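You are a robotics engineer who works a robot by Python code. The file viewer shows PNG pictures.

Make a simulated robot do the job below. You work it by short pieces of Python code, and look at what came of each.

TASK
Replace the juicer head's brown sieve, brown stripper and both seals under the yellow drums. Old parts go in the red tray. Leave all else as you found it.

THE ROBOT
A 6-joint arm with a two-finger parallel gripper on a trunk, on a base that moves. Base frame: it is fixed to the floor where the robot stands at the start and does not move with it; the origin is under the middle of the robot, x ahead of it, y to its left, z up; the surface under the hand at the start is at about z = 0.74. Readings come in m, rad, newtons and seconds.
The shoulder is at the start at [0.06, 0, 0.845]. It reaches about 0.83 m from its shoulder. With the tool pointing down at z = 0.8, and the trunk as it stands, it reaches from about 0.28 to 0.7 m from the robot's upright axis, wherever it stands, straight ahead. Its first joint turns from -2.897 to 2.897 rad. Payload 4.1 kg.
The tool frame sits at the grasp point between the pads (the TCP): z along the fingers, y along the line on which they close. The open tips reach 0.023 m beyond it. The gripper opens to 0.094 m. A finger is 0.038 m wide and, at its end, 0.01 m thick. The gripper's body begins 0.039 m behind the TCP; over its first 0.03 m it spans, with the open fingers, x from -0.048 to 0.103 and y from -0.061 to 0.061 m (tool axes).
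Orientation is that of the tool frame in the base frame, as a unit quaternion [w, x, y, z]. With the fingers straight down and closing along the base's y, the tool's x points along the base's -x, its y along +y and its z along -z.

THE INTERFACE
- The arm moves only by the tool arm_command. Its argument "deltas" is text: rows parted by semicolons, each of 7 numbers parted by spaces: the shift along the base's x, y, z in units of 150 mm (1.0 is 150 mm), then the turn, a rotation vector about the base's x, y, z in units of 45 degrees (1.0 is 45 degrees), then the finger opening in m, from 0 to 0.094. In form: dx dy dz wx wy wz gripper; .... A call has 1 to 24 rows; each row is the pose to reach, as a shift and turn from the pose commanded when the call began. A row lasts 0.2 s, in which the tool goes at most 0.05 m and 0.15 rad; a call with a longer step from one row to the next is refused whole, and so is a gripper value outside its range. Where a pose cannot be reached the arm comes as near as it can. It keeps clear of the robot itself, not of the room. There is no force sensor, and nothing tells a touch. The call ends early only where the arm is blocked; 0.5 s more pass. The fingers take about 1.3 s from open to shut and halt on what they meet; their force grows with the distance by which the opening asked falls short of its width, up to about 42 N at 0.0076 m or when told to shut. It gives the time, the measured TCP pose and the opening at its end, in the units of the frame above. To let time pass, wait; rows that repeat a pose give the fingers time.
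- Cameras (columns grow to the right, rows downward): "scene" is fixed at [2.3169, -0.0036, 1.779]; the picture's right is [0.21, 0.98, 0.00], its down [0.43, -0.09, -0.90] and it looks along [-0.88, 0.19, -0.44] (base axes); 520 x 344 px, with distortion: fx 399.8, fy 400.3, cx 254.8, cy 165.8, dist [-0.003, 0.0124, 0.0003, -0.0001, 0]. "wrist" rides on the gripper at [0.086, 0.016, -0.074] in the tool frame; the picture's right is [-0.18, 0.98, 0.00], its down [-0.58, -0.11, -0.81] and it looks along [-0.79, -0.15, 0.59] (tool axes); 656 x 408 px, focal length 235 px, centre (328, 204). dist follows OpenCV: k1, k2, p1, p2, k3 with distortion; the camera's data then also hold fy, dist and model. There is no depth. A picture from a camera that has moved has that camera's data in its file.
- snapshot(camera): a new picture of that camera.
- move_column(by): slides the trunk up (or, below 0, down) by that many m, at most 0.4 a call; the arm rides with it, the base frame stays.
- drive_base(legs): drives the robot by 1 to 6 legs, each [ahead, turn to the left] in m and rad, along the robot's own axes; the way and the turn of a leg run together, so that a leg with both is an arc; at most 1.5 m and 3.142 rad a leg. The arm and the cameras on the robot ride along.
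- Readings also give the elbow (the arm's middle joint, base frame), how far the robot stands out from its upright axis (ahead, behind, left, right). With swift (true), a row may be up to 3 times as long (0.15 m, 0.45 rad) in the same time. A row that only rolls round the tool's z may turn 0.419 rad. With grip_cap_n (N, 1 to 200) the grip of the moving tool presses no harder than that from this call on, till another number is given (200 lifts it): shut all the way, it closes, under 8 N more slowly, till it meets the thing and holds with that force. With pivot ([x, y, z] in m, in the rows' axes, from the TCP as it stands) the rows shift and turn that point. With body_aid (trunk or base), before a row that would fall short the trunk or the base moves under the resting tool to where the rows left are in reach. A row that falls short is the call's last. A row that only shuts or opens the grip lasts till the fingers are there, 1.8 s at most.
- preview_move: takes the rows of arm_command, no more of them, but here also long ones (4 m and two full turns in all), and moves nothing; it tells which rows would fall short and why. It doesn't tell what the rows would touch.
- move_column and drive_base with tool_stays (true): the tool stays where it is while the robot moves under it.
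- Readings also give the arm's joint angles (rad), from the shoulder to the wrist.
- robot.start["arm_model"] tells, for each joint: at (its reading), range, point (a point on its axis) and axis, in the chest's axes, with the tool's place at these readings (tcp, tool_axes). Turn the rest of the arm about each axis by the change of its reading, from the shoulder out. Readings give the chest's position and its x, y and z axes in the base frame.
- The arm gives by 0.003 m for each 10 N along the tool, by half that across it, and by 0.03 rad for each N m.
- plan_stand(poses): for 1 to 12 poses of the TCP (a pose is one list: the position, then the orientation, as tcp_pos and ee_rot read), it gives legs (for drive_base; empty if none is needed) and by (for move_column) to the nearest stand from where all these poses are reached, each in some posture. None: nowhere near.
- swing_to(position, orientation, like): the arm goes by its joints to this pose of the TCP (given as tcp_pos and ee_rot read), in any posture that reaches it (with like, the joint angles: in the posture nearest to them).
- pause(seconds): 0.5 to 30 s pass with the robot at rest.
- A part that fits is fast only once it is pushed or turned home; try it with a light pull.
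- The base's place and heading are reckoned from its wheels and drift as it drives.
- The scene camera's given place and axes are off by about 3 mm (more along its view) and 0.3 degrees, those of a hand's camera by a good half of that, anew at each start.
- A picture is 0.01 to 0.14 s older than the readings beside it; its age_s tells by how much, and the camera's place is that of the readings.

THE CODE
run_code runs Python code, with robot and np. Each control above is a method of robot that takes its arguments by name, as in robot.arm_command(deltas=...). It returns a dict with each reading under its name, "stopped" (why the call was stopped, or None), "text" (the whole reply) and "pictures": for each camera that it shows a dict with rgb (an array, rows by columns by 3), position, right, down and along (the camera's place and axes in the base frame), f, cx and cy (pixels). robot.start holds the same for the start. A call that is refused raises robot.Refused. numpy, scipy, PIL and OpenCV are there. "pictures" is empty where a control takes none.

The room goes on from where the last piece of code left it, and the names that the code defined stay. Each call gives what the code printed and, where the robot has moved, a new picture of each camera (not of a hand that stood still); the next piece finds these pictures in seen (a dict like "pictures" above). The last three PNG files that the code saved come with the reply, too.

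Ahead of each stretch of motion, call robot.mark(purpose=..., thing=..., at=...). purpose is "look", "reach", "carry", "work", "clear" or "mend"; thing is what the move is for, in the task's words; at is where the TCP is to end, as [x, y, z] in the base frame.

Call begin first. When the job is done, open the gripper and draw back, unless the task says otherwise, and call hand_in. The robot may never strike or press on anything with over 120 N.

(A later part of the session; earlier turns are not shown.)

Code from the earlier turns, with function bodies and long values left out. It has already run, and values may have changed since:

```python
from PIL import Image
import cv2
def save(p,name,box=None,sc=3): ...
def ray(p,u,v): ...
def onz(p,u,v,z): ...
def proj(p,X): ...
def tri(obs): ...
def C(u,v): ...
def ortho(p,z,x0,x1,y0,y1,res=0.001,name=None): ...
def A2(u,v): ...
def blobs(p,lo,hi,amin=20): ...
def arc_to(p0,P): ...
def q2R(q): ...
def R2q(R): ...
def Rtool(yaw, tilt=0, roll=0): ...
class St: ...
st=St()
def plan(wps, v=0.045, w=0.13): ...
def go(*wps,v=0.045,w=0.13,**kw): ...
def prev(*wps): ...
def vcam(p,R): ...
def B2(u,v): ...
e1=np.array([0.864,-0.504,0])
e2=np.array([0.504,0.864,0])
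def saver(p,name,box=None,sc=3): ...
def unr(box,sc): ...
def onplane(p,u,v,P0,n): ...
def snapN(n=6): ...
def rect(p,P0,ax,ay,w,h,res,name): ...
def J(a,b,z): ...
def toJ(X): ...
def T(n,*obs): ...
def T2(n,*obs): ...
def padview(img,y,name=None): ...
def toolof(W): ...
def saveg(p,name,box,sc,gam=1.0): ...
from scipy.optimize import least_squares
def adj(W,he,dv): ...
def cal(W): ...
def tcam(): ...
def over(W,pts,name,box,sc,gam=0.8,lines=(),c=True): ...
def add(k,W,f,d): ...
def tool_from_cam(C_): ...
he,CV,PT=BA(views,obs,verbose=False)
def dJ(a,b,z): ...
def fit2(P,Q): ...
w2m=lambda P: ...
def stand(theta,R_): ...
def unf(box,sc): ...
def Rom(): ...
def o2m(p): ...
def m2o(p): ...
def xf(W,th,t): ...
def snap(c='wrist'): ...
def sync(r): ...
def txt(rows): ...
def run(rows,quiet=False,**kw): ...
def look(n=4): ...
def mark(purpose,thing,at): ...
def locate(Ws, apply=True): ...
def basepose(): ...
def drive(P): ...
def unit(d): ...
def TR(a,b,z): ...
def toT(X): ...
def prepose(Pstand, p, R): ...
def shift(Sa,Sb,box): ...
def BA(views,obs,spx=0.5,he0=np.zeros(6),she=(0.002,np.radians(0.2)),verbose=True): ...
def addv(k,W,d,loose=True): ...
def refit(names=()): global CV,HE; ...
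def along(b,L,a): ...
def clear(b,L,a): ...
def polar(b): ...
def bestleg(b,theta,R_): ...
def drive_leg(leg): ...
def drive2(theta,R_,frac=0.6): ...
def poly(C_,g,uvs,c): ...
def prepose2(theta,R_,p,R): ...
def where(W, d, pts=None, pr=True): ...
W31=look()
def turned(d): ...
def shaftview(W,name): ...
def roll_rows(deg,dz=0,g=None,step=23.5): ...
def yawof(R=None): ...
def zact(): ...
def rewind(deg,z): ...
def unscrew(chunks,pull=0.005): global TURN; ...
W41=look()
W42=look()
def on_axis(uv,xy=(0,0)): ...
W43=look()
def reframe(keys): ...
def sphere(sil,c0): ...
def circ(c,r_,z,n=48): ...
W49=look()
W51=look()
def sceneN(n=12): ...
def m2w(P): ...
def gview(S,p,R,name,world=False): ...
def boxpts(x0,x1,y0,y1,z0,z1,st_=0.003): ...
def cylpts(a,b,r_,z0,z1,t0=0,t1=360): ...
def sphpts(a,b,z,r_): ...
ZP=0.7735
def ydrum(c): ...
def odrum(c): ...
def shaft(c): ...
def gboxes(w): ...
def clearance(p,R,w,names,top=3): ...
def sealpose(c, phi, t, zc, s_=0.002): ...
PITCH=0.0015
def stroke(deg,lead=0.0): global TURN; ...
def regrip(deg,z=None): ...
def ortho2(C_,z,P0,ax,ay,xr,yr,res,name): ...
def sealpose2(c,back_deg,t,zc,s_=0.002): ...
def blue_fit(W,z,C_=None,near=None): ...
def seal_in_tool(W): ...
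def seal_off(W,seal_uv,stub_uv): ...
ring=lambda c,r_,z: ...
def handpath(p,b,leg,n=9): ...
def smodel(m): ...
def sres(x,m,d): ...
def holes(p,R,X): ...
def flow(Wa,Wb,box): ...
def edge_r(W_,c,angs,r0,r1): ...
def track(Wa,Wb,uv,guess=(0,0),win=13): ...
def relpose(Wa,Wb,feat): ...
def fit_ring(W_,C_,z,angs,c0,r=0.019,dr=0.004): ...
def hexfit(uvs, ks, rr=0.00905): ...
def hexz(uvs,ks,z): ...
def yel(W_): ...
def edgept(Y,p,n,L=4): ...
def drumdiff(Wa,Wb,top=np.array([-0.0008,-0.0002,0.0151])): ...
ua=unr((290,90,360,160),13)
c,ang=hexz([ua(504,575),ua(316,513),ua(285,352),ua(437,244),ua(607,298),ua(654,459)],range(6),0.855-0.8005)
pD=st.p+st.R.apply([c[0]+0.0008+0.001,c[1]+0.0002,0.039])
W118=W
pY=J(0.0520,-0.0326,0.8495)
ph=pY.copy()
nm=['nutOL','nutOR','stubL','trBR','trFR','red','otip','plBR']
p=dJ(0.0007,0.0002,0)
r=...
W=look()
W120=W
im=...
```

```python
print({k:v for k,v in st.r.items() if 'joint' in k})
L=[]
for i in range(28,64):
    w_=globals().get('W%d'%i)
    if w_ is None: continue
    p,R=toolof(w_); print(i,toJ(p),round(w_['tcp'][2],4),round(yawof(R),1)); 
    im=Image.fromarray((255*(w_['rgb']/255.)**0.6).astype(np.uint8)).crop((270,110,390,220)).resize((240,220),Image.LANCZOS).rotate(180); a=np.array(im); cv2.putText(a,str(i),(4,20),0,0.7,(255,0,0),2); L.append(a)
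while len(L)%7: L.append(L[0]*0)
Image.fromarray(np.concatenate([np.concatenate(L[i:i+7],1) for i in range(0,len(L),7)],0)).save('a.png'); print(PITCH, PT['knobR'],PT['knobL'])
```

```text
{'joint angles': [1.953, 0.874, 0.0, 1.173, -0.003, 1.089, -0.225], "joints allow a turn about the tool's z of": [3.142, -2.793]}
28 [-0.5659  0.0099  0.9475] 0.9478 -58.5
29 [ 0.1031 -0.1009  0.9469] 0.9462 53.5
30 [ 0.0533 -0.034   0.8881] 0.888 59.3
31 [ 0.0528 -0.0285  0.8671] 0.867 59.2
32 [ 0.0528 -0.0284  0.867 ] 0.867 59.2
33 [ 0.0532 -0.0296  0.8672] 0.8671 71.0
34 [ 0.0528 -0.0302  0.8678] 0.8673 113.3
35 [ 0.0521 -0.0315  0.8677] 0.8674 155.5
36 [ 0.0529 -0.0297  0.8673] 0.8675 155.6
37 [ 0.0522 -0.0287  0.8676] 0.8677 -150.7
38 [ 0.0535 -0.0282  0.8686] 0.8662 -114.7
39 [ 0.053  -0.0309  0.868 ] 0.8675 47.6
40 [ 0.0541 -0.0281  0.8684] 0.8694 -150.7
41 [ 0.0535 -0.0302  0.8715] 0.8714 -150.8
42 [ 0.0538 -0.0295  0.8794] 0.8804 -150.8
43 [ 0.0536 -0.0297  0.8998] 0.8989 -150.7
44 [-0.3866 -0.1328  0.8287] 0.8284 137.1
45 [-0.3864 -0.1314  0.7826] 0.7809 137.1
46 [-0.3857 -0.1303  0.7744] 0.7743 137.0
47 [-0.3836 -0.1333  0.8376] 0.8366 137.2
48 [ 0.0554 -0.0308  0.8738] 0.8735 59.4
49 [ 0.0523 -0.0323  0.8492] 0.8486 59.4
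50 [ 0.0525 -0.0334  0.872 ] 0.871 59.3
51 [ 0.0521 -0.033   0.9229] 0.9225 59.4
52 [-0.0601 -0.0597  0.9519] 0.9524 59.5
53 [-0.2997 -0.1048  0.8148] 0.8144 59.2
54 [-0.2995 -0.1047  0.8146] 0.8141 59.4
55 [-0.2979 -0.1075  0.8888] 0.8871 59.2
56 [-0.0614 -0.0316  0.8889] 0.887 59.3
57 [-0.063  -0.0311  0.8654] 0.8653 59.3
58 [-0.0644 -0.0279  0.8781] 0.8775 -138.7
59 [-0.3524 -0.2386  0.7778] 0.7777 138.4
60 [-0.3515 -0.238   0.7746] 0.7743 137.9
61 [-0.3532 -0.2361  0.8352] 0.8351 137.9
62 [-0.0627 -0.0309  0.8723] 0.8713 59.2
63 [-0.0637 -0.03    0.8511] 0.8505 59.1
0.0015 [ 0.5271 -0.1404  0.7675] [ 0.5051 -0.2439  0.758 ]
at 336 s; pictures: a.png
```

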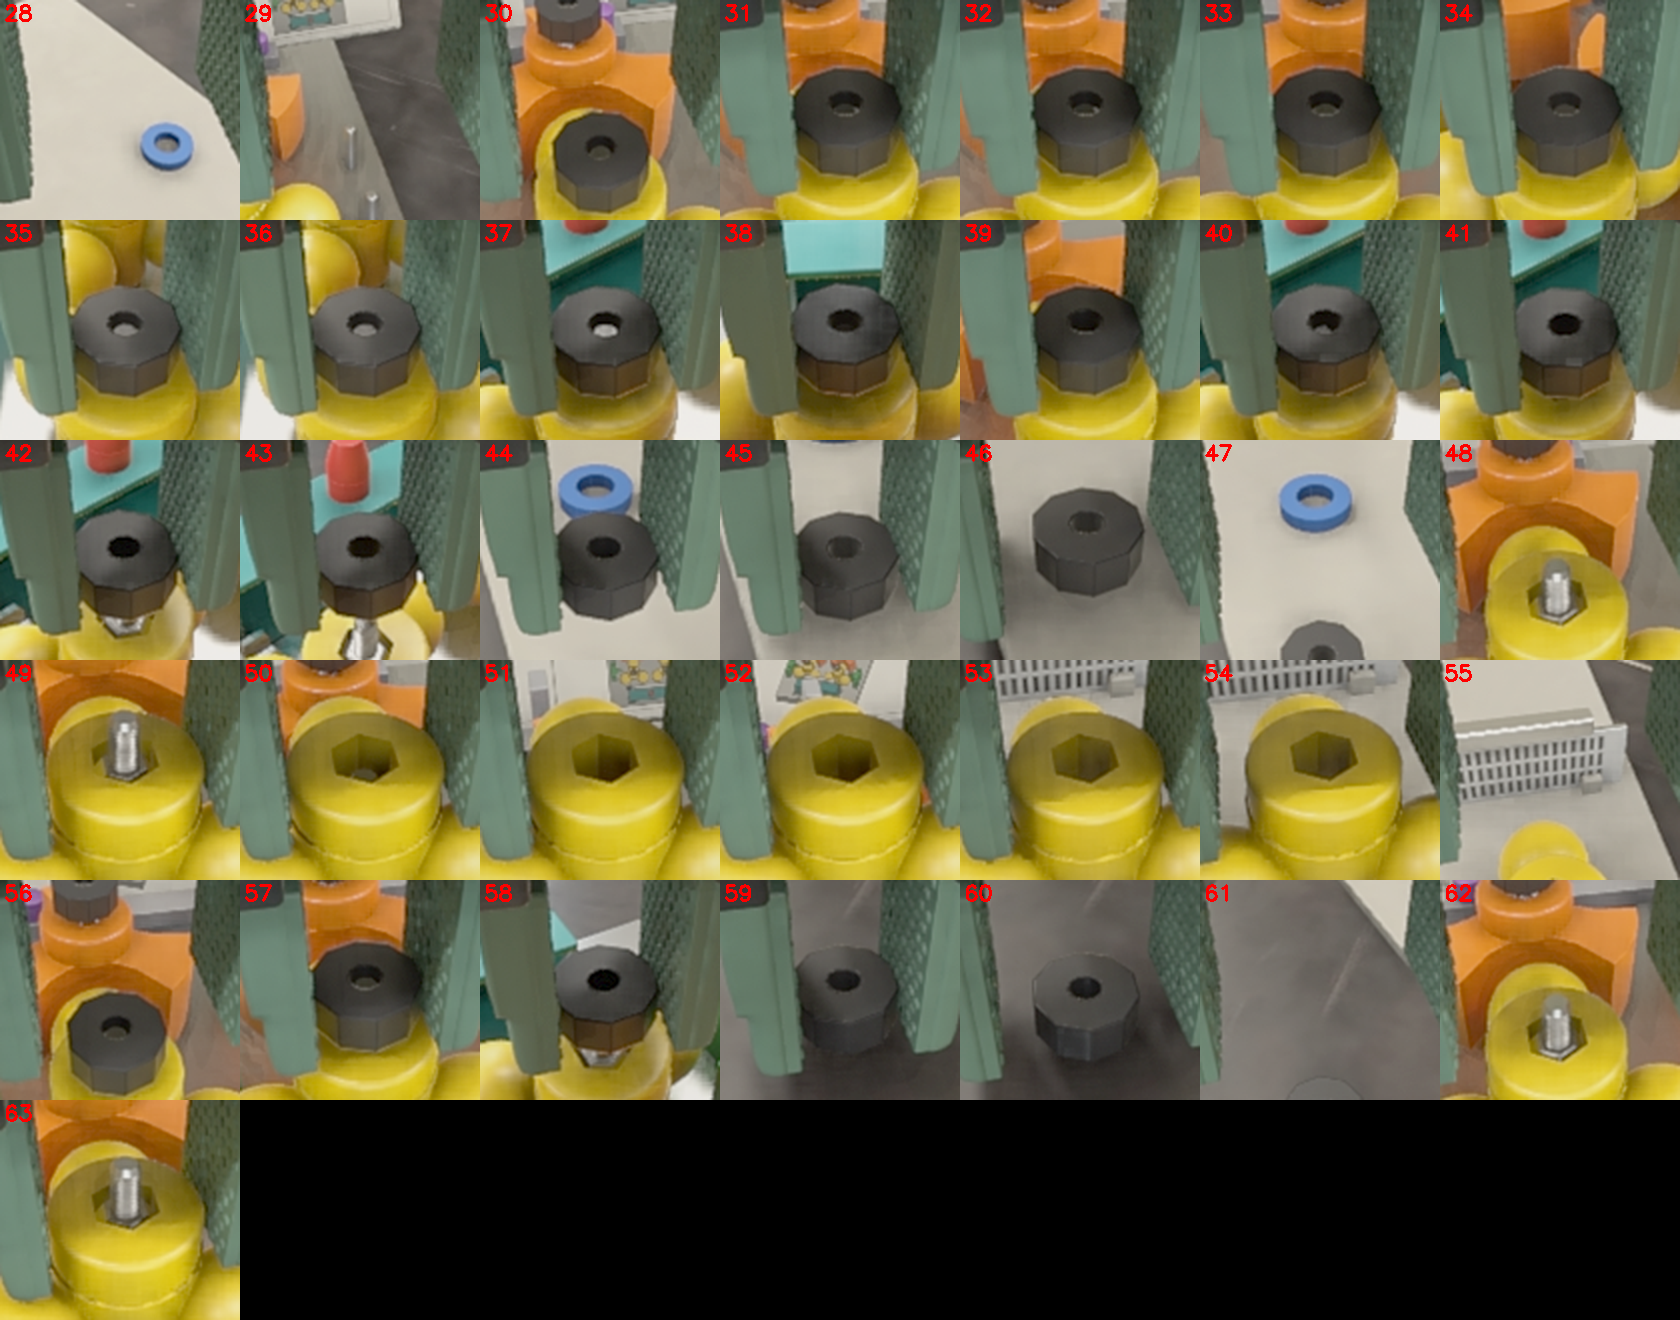

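```python
p=st.p.copy(); p[2]=0.8498
mark('clear','right yellow drum',p+[0,0,0.05])
go((p,None,None),(None,None,0.054),quiet=True)
pK=np.r_[PT['knobR'][:2]+[0.0025,-0.0005],0.776]
mark('reach','right drum knob',pK)
wps=[(p+[0,0,0.035],None,None,0.03),(p-0.04*e1+[0,0,0.052],Rtool(66),0.052),(J(-0.2,-0.09,0.90),Rtool(100),0.047),(pK+[0.02,-0.01,0.065],Rtool(133),0.044),(pK+[0,0,0.028],Rtool(137),0.044,0.03)]
prev(*[w_[:2] for w_ in wps])
go(*wps,v=0.045,w=0.14)
W=look(); W121=W
over(W,[PT['knobR']],'a.png',(280,95,380,195),10,gam=0.55)
over(W43,[],'b.png',(280,115,380,215),10,gam=0.55)
over(W31,[],'c.png',(280,115,380,215),10,gam=0.55)
```

```text
every row is in reach
t 340.2 J [-0.3843 -0.1352  0.8027] errJ mm [ 0.4 -0.7 -1.3] deg [ 0.1  -0.05  0.09] grip 0.0444 stop None {}
cam-tool J [-0.383  -0.1354  0.8035] read J [-0.3843 -0.1352  0.8027] cmd J [-0.3846 -0.1345  0.804 ] rot err [-0.07 -0.12  0.09]
at 340 s; pictures: scene, wrist, a.png, b.png, c.png
```

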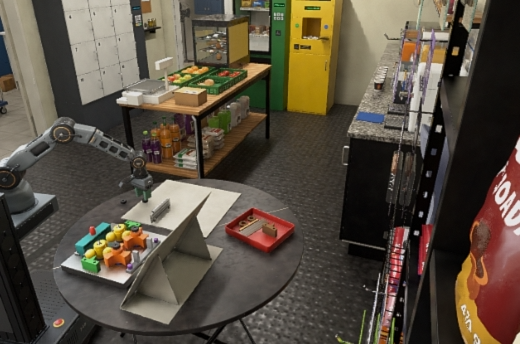

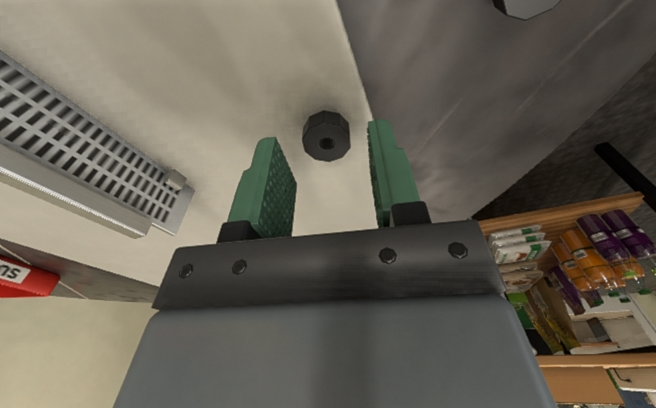

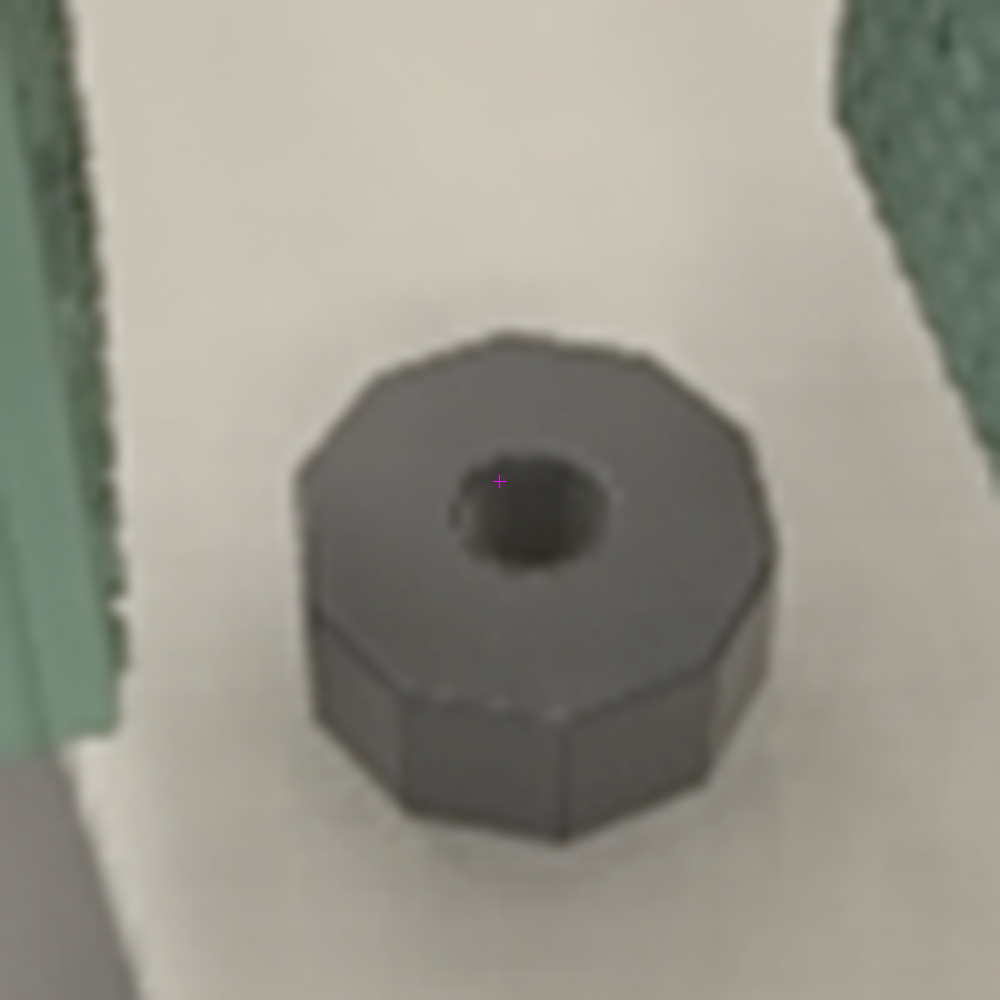

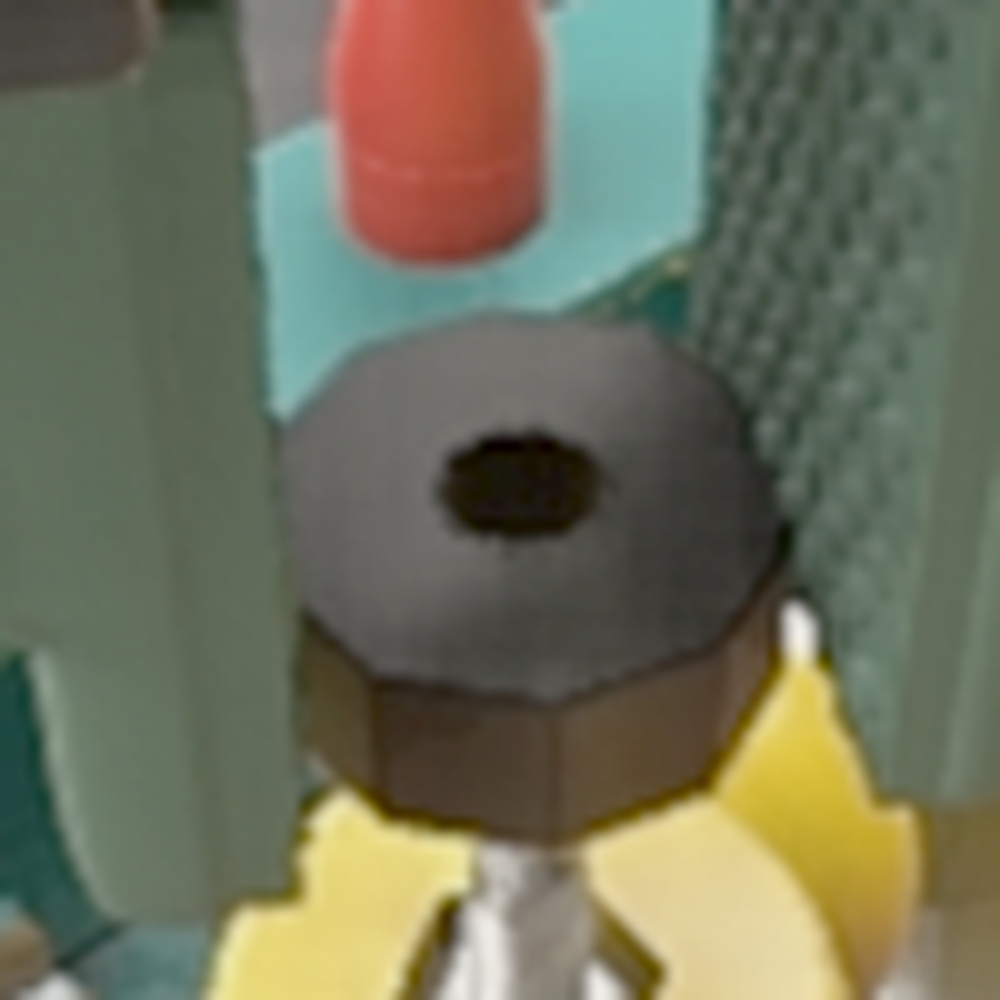

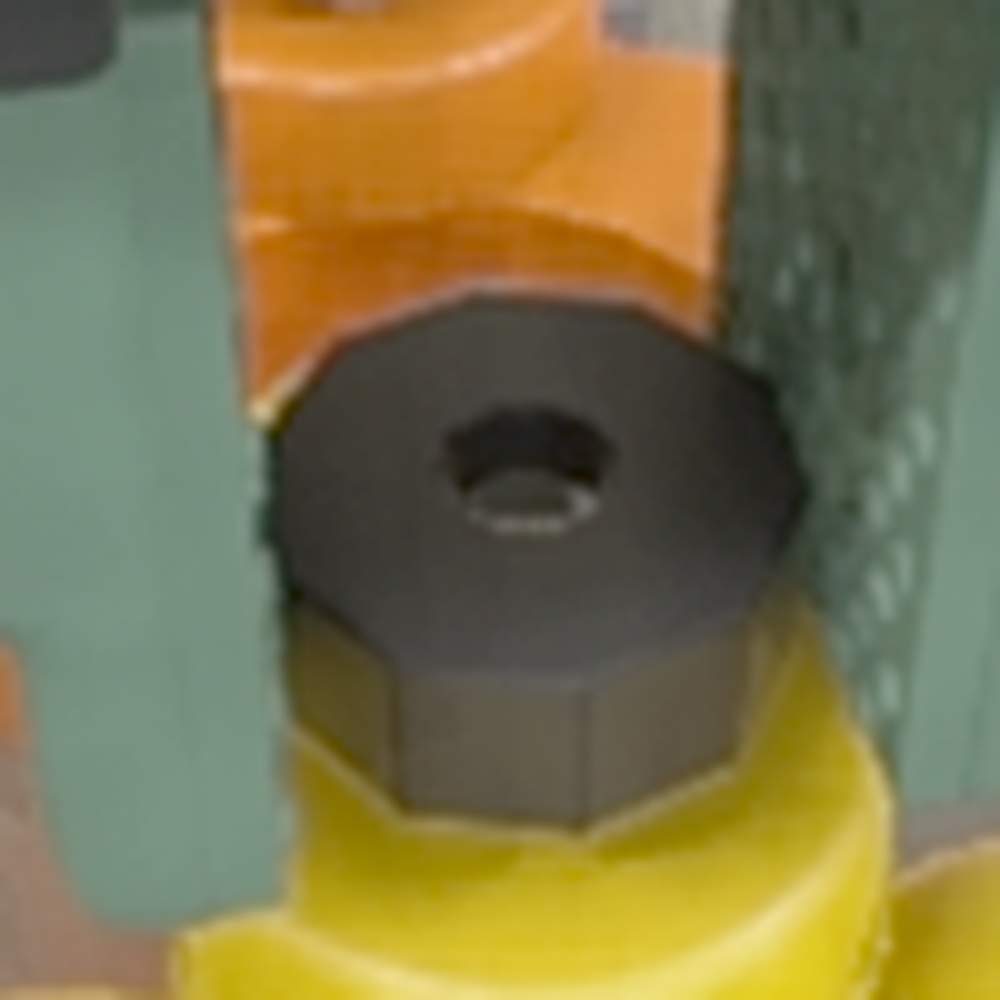

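```python
def decfit(uvs,ks,low=(),rr=0.0153,zfix=None):
    def pts(x):
        r_=rr if zfix is None else x[5]; z=x[2] if zfix is None else zfix
        f=lambda k,dz:[x[0]+r_*np.cos(x[3]+np.radians(36*k)),x[1]+r_*np.sin(x[3]+np.radians(36*k)),z+dz]
        return np.array([f(k,0) for k in ks]+[f(k,x[4]) for k,_ in low])
    U=np.array(list(uvs)+[u for _,u in low])
    so=least_squares(lambda x:np.r_[(proj(tcam(),pts(x))-U).ravel(),(x[4]-0.012)*0.1],[0,0,0.03,0,0.012,rr],x_scale=0.001); x=so.x
    print('centre',x[:3],'deg',np.degrees(x[3]).round(1),'h',x[4].round(4),'r',x[5].round(4),'res',np.abs(so.fun).max().round(1)); return x
ua=unr((280,95,380,195),10); ub=unr((280,115,380,215),10)
U=[ua(*q) for q in [(566,722),(403,703),(308,607),(296,473),(375,377),(507,330),(645,355),(750,432),(781,549),(714,666)]]; Lw=[(0,ua(561,845)),(1,ua(408,814)),(2,ua(312,718)),(9,ua(706,785))]
k0=decfit(U,range(10),Lw); decfit(U,range(10),Lw,zfix=0.8031-0.7645)
U43=[ub(*q) for q in [(555,702),(373,677),(345,358),(487,312),(645,323),(720,648)]]; L43=[(0,ub(553,843)),(1,ub(380,818)),(9,ub(712,790))]
k43=decfit(U43,[0,1,4,5,6,9],L43)
U31=[ub(*q) for q in [(586,681),(396,672),(331,345),(476,286),(640,300),(812,490),(750,615)]]; L31=[(0,ub(583,829)),(1,ub(402,812)),(9,ub(738,765))]
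k31=decfit(U31,[0,1,4,5,6,8,9],L31); decfit(U31,[0,1,4,5,6,8,9],L31,zfix=0.013)
```

```text
centre [-0.0058 -0.0017  0.0416] deg 3.9 h 0.0117 r 0.0153 res 0.8
centre [-0.0034 -0.0012  0.3957] deg 3.9 h 0.0113 r 0.0149 res 0.8
centre [-0.0037 -0.0004  0.0198] deg 4.0 h 0.0114 r 0.0153 res 0.6
centre [-0.0017 -0.0004  0.0162] deg -0.2 h 0.0114 r 0.0153 res 0.6
centre [0.0014 0.0002 0.1371] deg -0.2 h 0.011 r 0.0148 res 0.6
at 340 s; pictures: none, as the robot has not moved
```

```python
pK=st.p+st.R.apply([-0.0040,-0.0013,0.0272])
mark('reach','right drum knob',pK)
go((pK+[0,0,0.012],Rtool(133.1),0.04,0.02),(pK,None,None,0.012))
go((None,None,0.0))
W=look(); W122=W
over(W,[],'a.png',(280,115,380,215),10,gam=0.55)
```

```text
t 341.1 J [-0.3886 -0.1333  0.7765] errJ mm [-0.4 -0.9 -0.3] deg [-0.2  -0.16 -0.03] grip 0.0403 stop None {}
t 341.9 J [-0.3885 -0.1332  0.7765] errJ mm [-0.3 -0.9 -0.3] deg [-0.2  -0.16 -0.03] grip 0.0272 stop None {}
cam-tool J [-0.3889 -0.1321  0.7772] read J [-0.3885 -0.1332  0.7765] cmd J [-0.3882 -0.1323  0.7768] rot err [-0.13 -0.11  0.13]
at 342 s; pictures: scene, wrist, a.png
```

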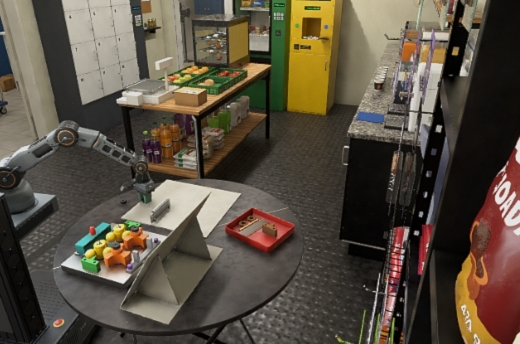

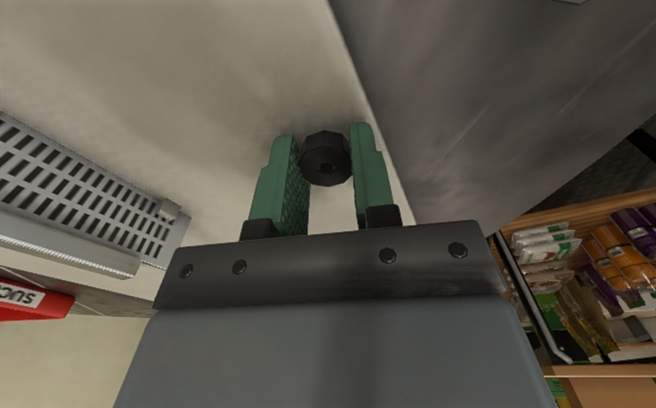

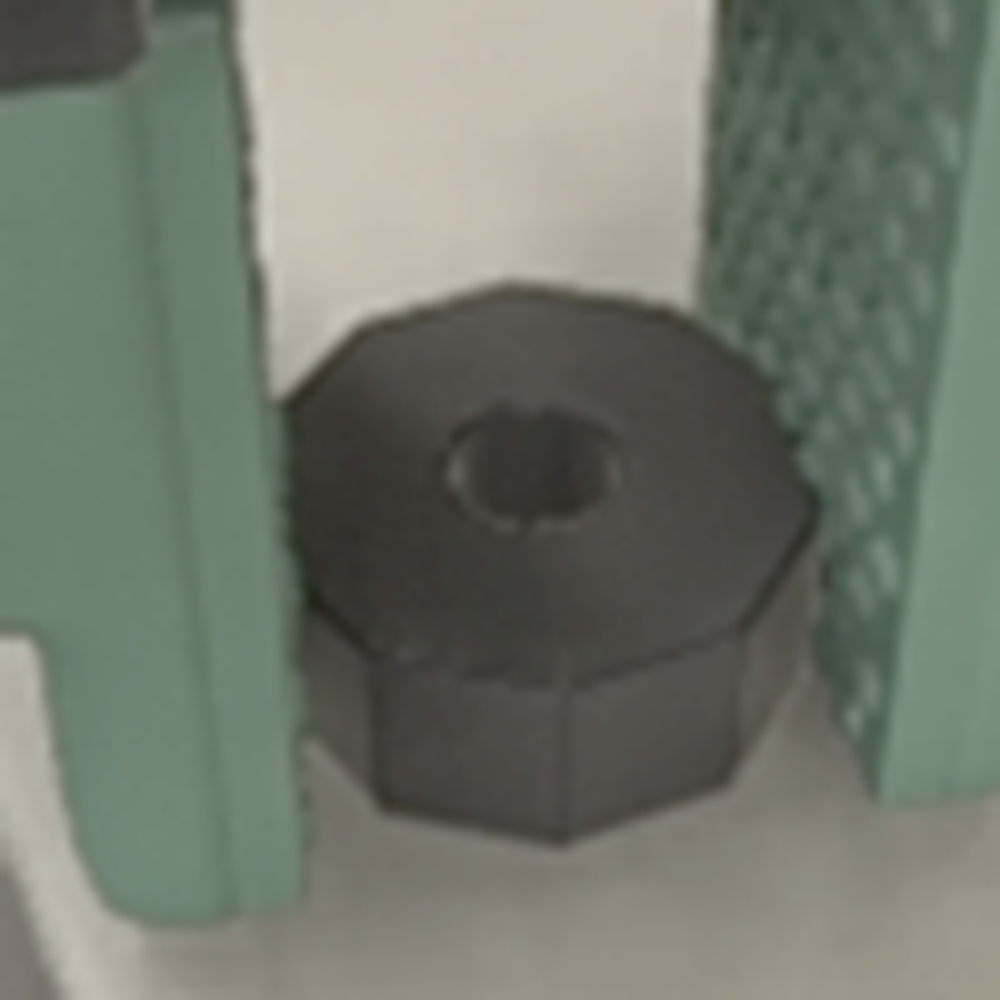

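```python
U=[ub(*q) for q in [(566,690),(374,659),(358,328),(512,281),(674,308),(825,511),(745,632)]]; Lw=[(0,ub(563,848)),(1,ub(381,810)),(9,ub(730,786))]
kR=decfit(U,[0,1,4,5,6,8,9],Lw,rr=0.015); k43=decfit(U43,[0,1,4,5,6,9],L43,rr=0.015); k31=decfit(U31,[0,1,4,5,6,8,9],L31,rr=0.015)
RK=Rtool(209.3); ph=J(0.0536,-0.0305,0.8995)
mark('carry','right drum knob',J(0.0536,-0.0305,0.872))
wps=[(st.p+[0,0,0.035],None,None,0.03),(J(-0.33,-0.12,0.885),Rtool(143),None),(J(-0.15,-0.075,0.92),Rtool(175),None),(J(0.03,-0.036,0.92),Rtool(205),None),(ph+[0,0,0.01],RK,None,0.025),(ph,RK,None,0.012)]
prev(*[w_[:2] for w_ in wps])
go(*wps,v=0.045,w=0.14)
W=look(); W123=W
over(W,[PT['stubR']],'a.png',(240,40,420,200),6,gam=0.65)
over(W43,[PT['stubR']],'b.png',(240,40,420,200),6,gam=0.65)
print({k:v for k,v in st.r.items() if 'joint' in k})
```

```text
centre [ 0.0017 -0.0003  0.0128] deg 5.8 h 0.0115 r 0.015 res 0.6
centre [-0.0019 -0.0001  0.0179] deg 4.0 h 0.0112 r 0.015 res 0.6
centre [ 0.0001 -0.0001  0.0144] deg -0.2 h 0.0112 r 0.015 res 0.6
every row is in reach
t 345.9 J [ 0.0536 -0.0312  0.8979] errJ mm [-0.  -0.7 -1.6] deg [0.11 0.02 0.05] grip 0.0272 stop None {}
cam-tool J [ 0.0539 -0.0304  0.899 ] read J [ 0.0536 -0.0312  0.8979] cmd J [ 0.0536 -0.0305  0.8995] rot err [ 0.1  -0.2   0.11]
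{'joint angles': [1.953, 0.812, 0.0, 1.127, 0.002, 1.201, -2.845], "joints allow a turn about the tool's z of": [5.76, -0.175]}
at 346 s; pictures: scene, wrist, a.png, b.png
```

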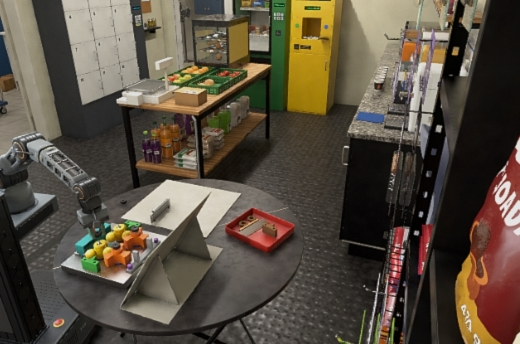

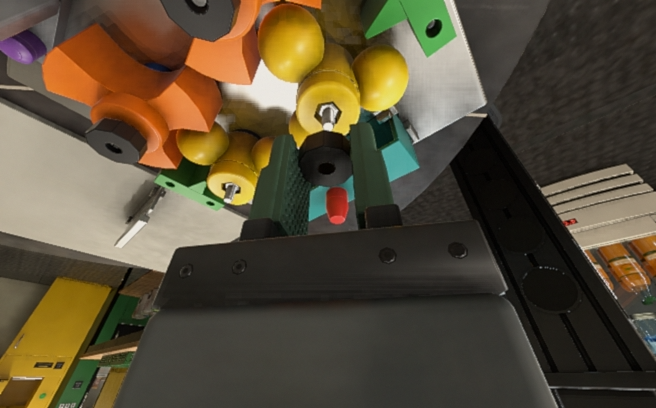

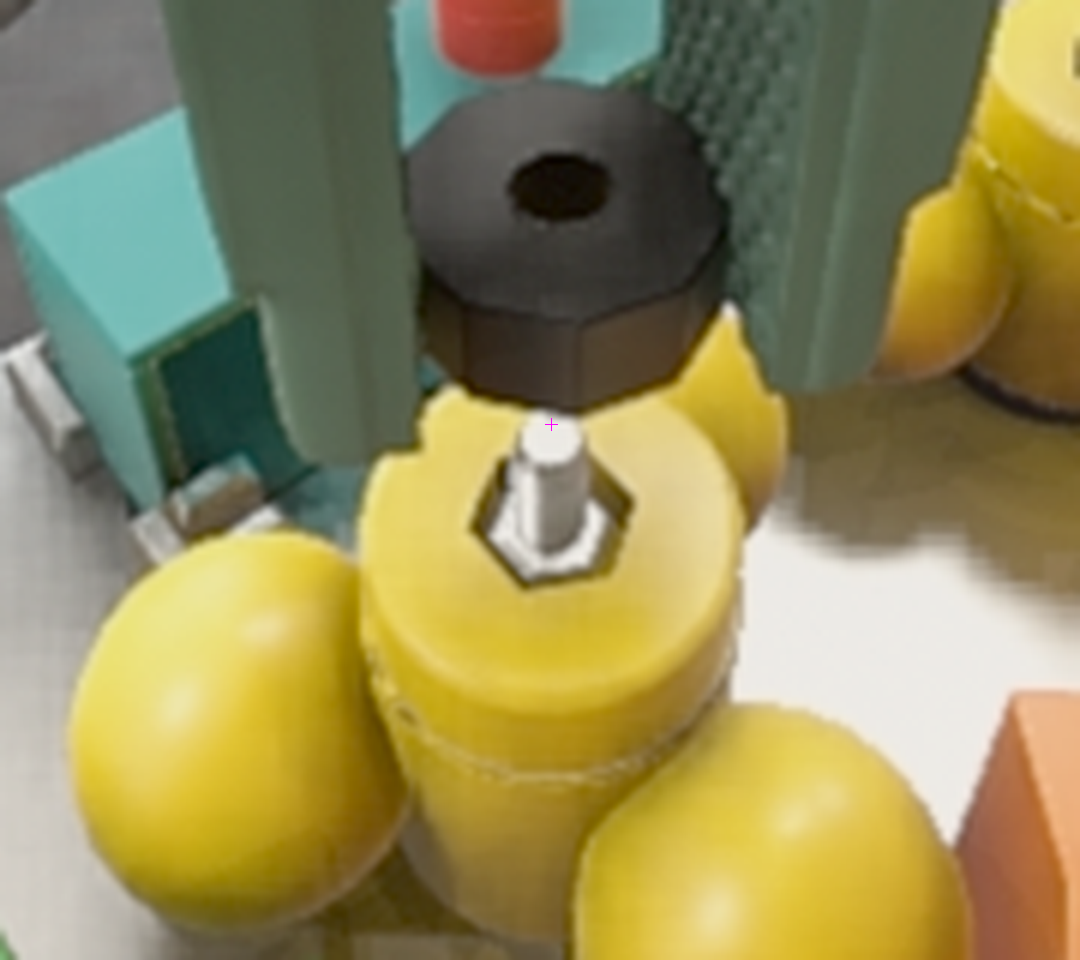

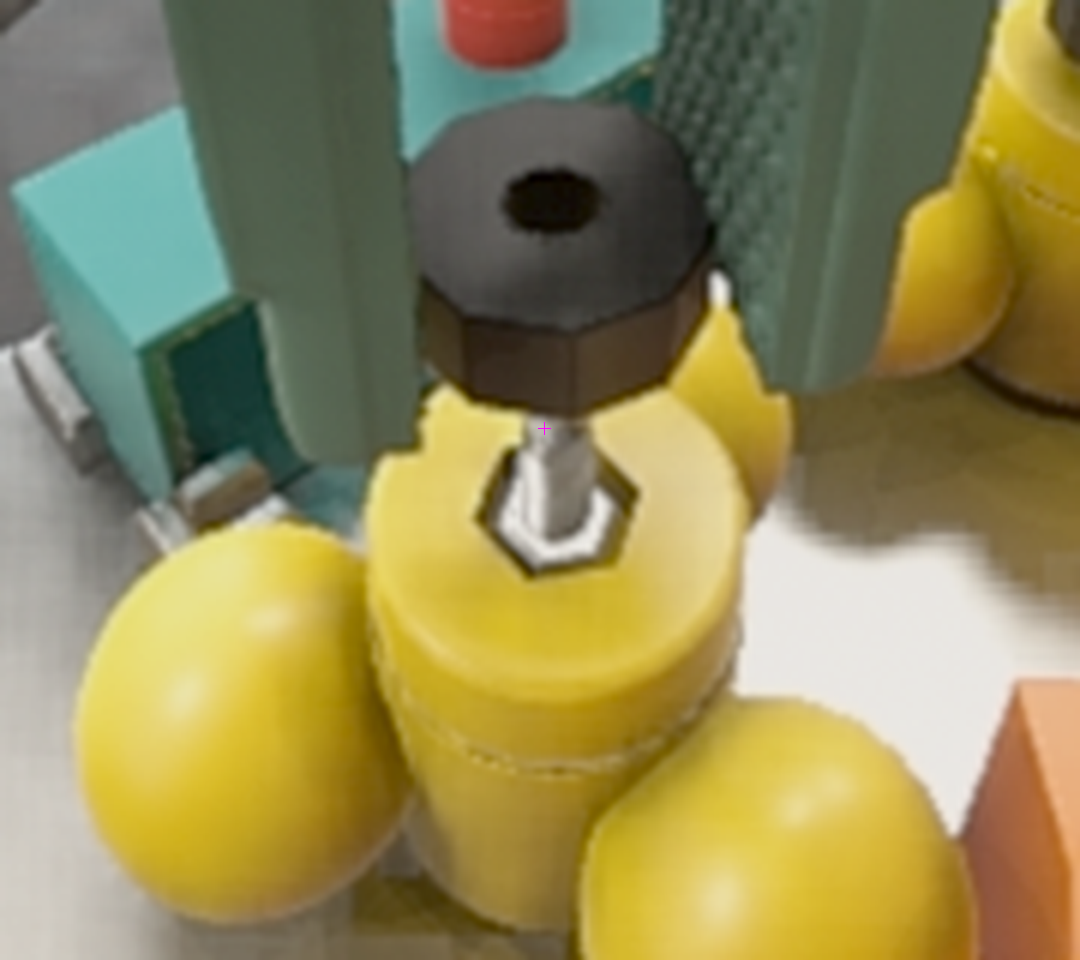

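```python
u6=unr((240,40,420,200),6)
kR=decfit(U,[0,1,4,5,6,8,9],Lw,rr=0.0148); k43=decfit(U43,[0,1,4,5,6,9],L43,rr=0.0148); k31=decfit(U31,[0,1,4,5,6,8,9],L31,rr=0.0148)
T=tcam()
print('stub now',onz(T,*u6(551,437),0.8984-0.8498),'W43',onz(T,*u6(559,425),0.8994-0.8498),'W31',onz(T,*ub(527,501),0.867-0.8498))
print('hex now'); hexz([u6(527,590),u6(470,526),u6(638,507),u6(614,574)],[0,1,4,5],0.8984-0.8357)
print('hex 43'); hexz([u6(534,579),u6(476,516),u6(641,496),u6(617,561)],[0,1,4,5],0.8994-0.8357)
over(W,[],'a.png',(300,95,360,145),16,gam=0.9)
over(W42,[],'b.png',(280,95,380,195),10,gam=0.65)
over(W41,[],'c.png',(280,95,380,195),10,gam=0.65)
```

```text
centre [ 0.0028 -0.      0.0116] deg 5.8 h 0.0114 r 0.0148 res 0.6
centre [-0.0007  0.0002  0.0167] deg 4.0 h 0.0111 r 0.0148 res 0.6
centre [0.0012 0.0001 0.0132] deg -0.2 h 0.011 r 0.0148 res 0.6
stub now [0.0009 0.0005 0.0486] W43 [-0.0011 -0.0007  0.0496] W31 [-0.0003 -0.0002  0.0172]
hex now
centre 0.0008 -0.0001 r 0.00911 deg 31.82
hex 43
centre -0.001 -0.0009 r 0.00906 deg 31.08
at 346 s; pictures: a.png, b.png, c.png
```

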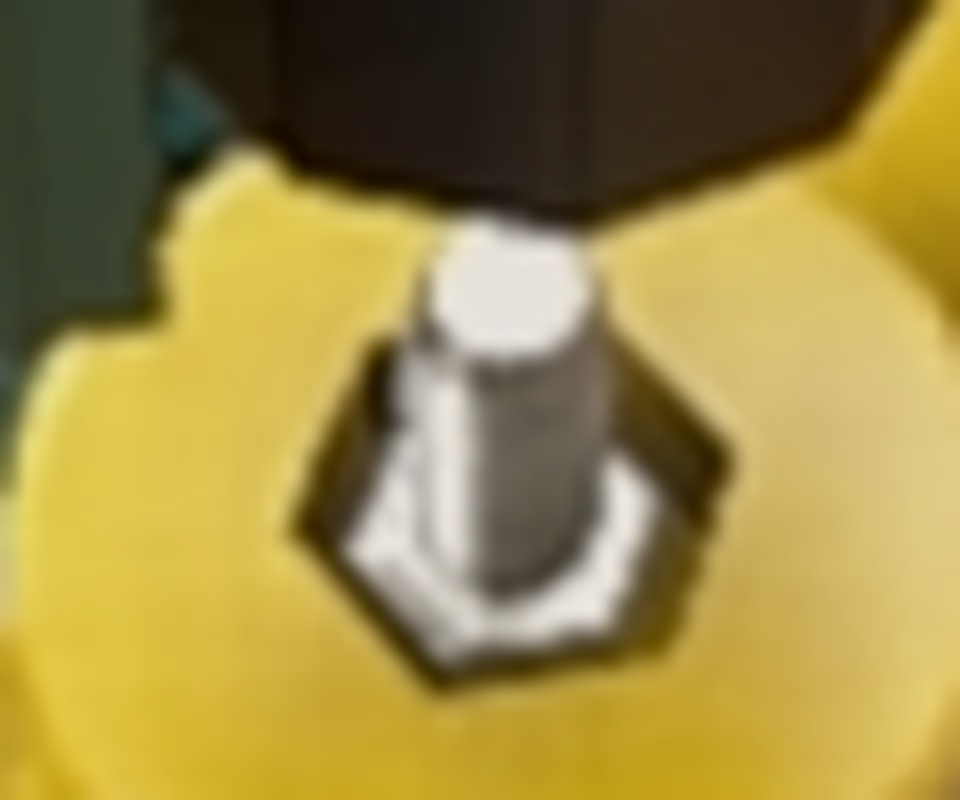

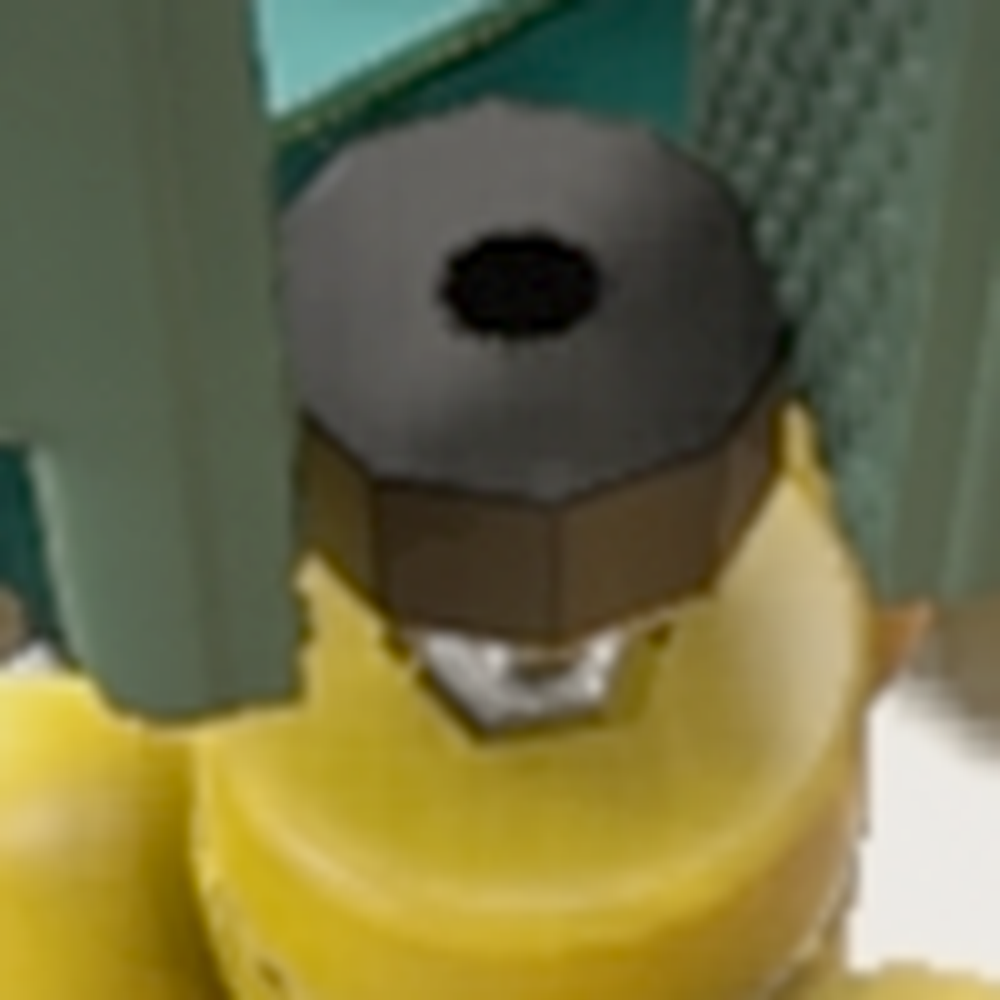

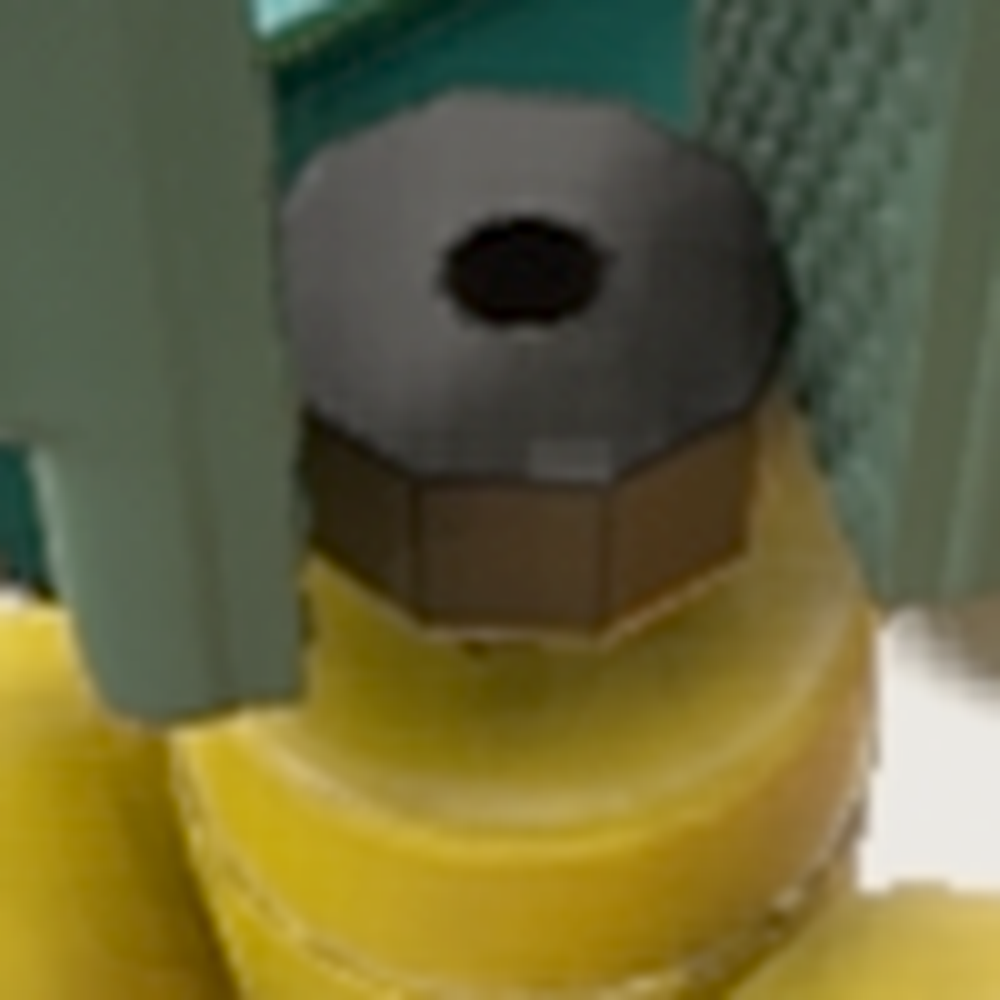

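```python
p=st.p+st.R.apply([-0.0013,0.0006,0])
r=go((np.r_[p[:2],0.886],None,None,0.008),(np.r_[p[:2],0.8745],None,None,0.005))
W=look(); W124=W
over(W,[],'a.png',(280,95,380,195),10,gam=0.65)
```

```text
t 347.2 J [ 0.0539 -0.0323  0.8772] errJ mm [ 0.4 -0.4  2.7] deg [ 0.25 -0.06 -0.1 ] grip 0.0272 stop None {}
cam-tool J [ 0.0534 -0.0322  0.878 ] read J [ 0.0539 -0.0323  0.8772] cmd J [ 0.0535 -0.0319  0.8745] rot err [ 0.23  0.   -0.08]
at 347 s; pictures: scene, wrist, a.png
```

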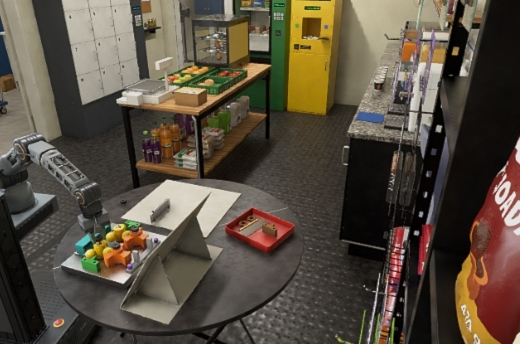

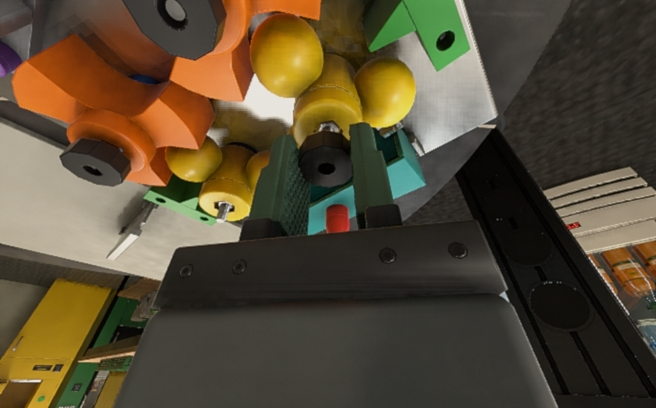

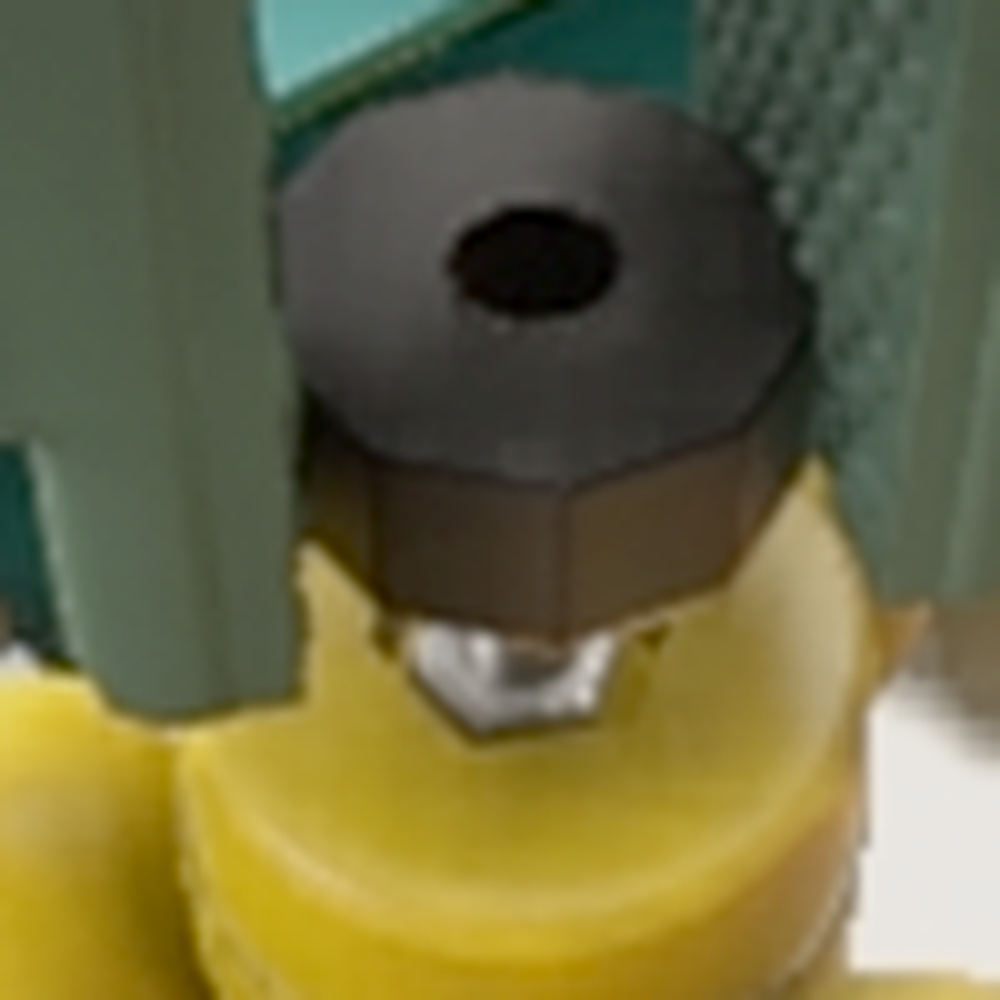

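```python
fK=[((447,40),0.8115),((424,185),0.8235),((497,125),ZP),((91,171),0.853),((225,210),0.8498),((173,10),0.85),((337,212),0.85),((367,42),0.79),((324,122),0.8357),((108,258),0.79)]
C42=relpose(W124,W42,fK); C41=relpose(W124,W41,fK); C43=relpose(W124,W43,fK); C123=relpose(W124,W123,fK)
ua=unr((280,95,380,195),10)
U124=[ua(*q) for q in [(566,485),(373,452),(357,122),(512,75),(672,102),(823,305),(745,427)]]; L124=[(0,ua(562,645)),(1,ua(381,606)),(9,ua(728,582))]
k124=decfit(U124,[0,1,4,5,6,8,9],L124,rr=0.0148)
k41=decfit([ua(*q) for q in [(608,482),(417,476),(455,88),(622,95),(797,305),(758,408)]],[0,1,5,6,8,9],[(0,ua(602,630)),(1,ua(421,622)),(9,ua(748,553))],rr=0.0148)
# knob axis in the map, with the camera poses fitted to W124
def kworld(C_,k):
    T=tcam(); Mt=np.c_[T['right'],T['down'],T['along']]; Mc=np.c_[C_['right'],C_['down'],C_['along']]
    return toJ(C_['position']+Mc@Mt.T@(np.array(k[:3])+[0,0,0.015]-T['position']))
print('now',kworld(cal(W124),k124),'W42',kworld(C42,k43),'W41',kworld(C41,k41),'W43',kworld(C43,k43))
print('stub',toJ(onz(C123,*u6(551,437),0.8498+0.0004)), 'tool x in J',np.round([st.R.apply([1,0,0])@e1,st.R.apply([1,0,0])@e2],2))
```

```text
dJ mm [2.46 1.65 3.52] res [75.4  0.9  1.3  1.3  9.   0.3  0.9 37.5  0.2  0.1]
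dJ mm [ 1.14  1.26 -6.42] res [77.9  1.   0.4  0.4  8.3  0.2  0.9 28.1  7.3  0.1]
dJ mm [ 3.08  1.45 20.89] res [73.6  1.2  1.4  0.   7.8  2.5  1.5 33.9 15.   0.4]
dJ mm [ 1.86  1.17 21.88] res [ 0.2  0.7  1.9  0.4  2.4  2.4 15.9  2.9 23.5  0.3]
centre [ 0.0027 -0.      0.0113] deg 5.8 h 0.0115 r 0.0148 res 0.5
centre [0.0005 0.     0.0143] deg -3.8 h 0.0111 r 0.0148 res 2.0
now [ 0.0547 -0.0298  0.8517] W42 [ 0.0556 -0.0312  0.8498] W41 [ 0.0548 -0.0308  0.8422] W43 [ 0.0561 -0.0312  0.8672]
stub [ 0.0553 -0.0309  0.8502] tool x in J [0.51 0.86]
at 347 s; pictures: none, as the robot has not moved
```

```python
mark('mend','right drum knob',J(0.0543,-0.0335,0.871))
p=dJ(0.0008,-0.0016,0)
r=go((np.r_[st.p[:2],0.879],None,None),(np.r_[p[:2],0.879],None,None),(np.r_[p[:2],0.8735],None,None,0.003))
W=look(); W125=W
over(W,[],'a.png',(280,95,380,195),10,gam=0.65)
relpose(W124,W125,fK);
```

```text
t 348.3 J [ 0.0551 -0.0337  0.8779] errJ mm [ 0.8 -0.2  4.4] deg [ 0.5  -0.13  0.05] grip 0.0272 stop None {}
cam-tool J [ 0.0554 -0.0322  0.878 ] read J [ 0.0551 -0.0337  0.8779] cmd J [ 0.0543 -0.0335  0.8735] rot err [ 0.52 -0.27 -0.02]
dJ mm [ 1.58 -1.19  0.53] res [0.1 0.1 0.4 0.3 0.1 0.1 0.2 0.6 0.2 0.4]
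at 348 s; pictures: scene, wrist, a.png
```

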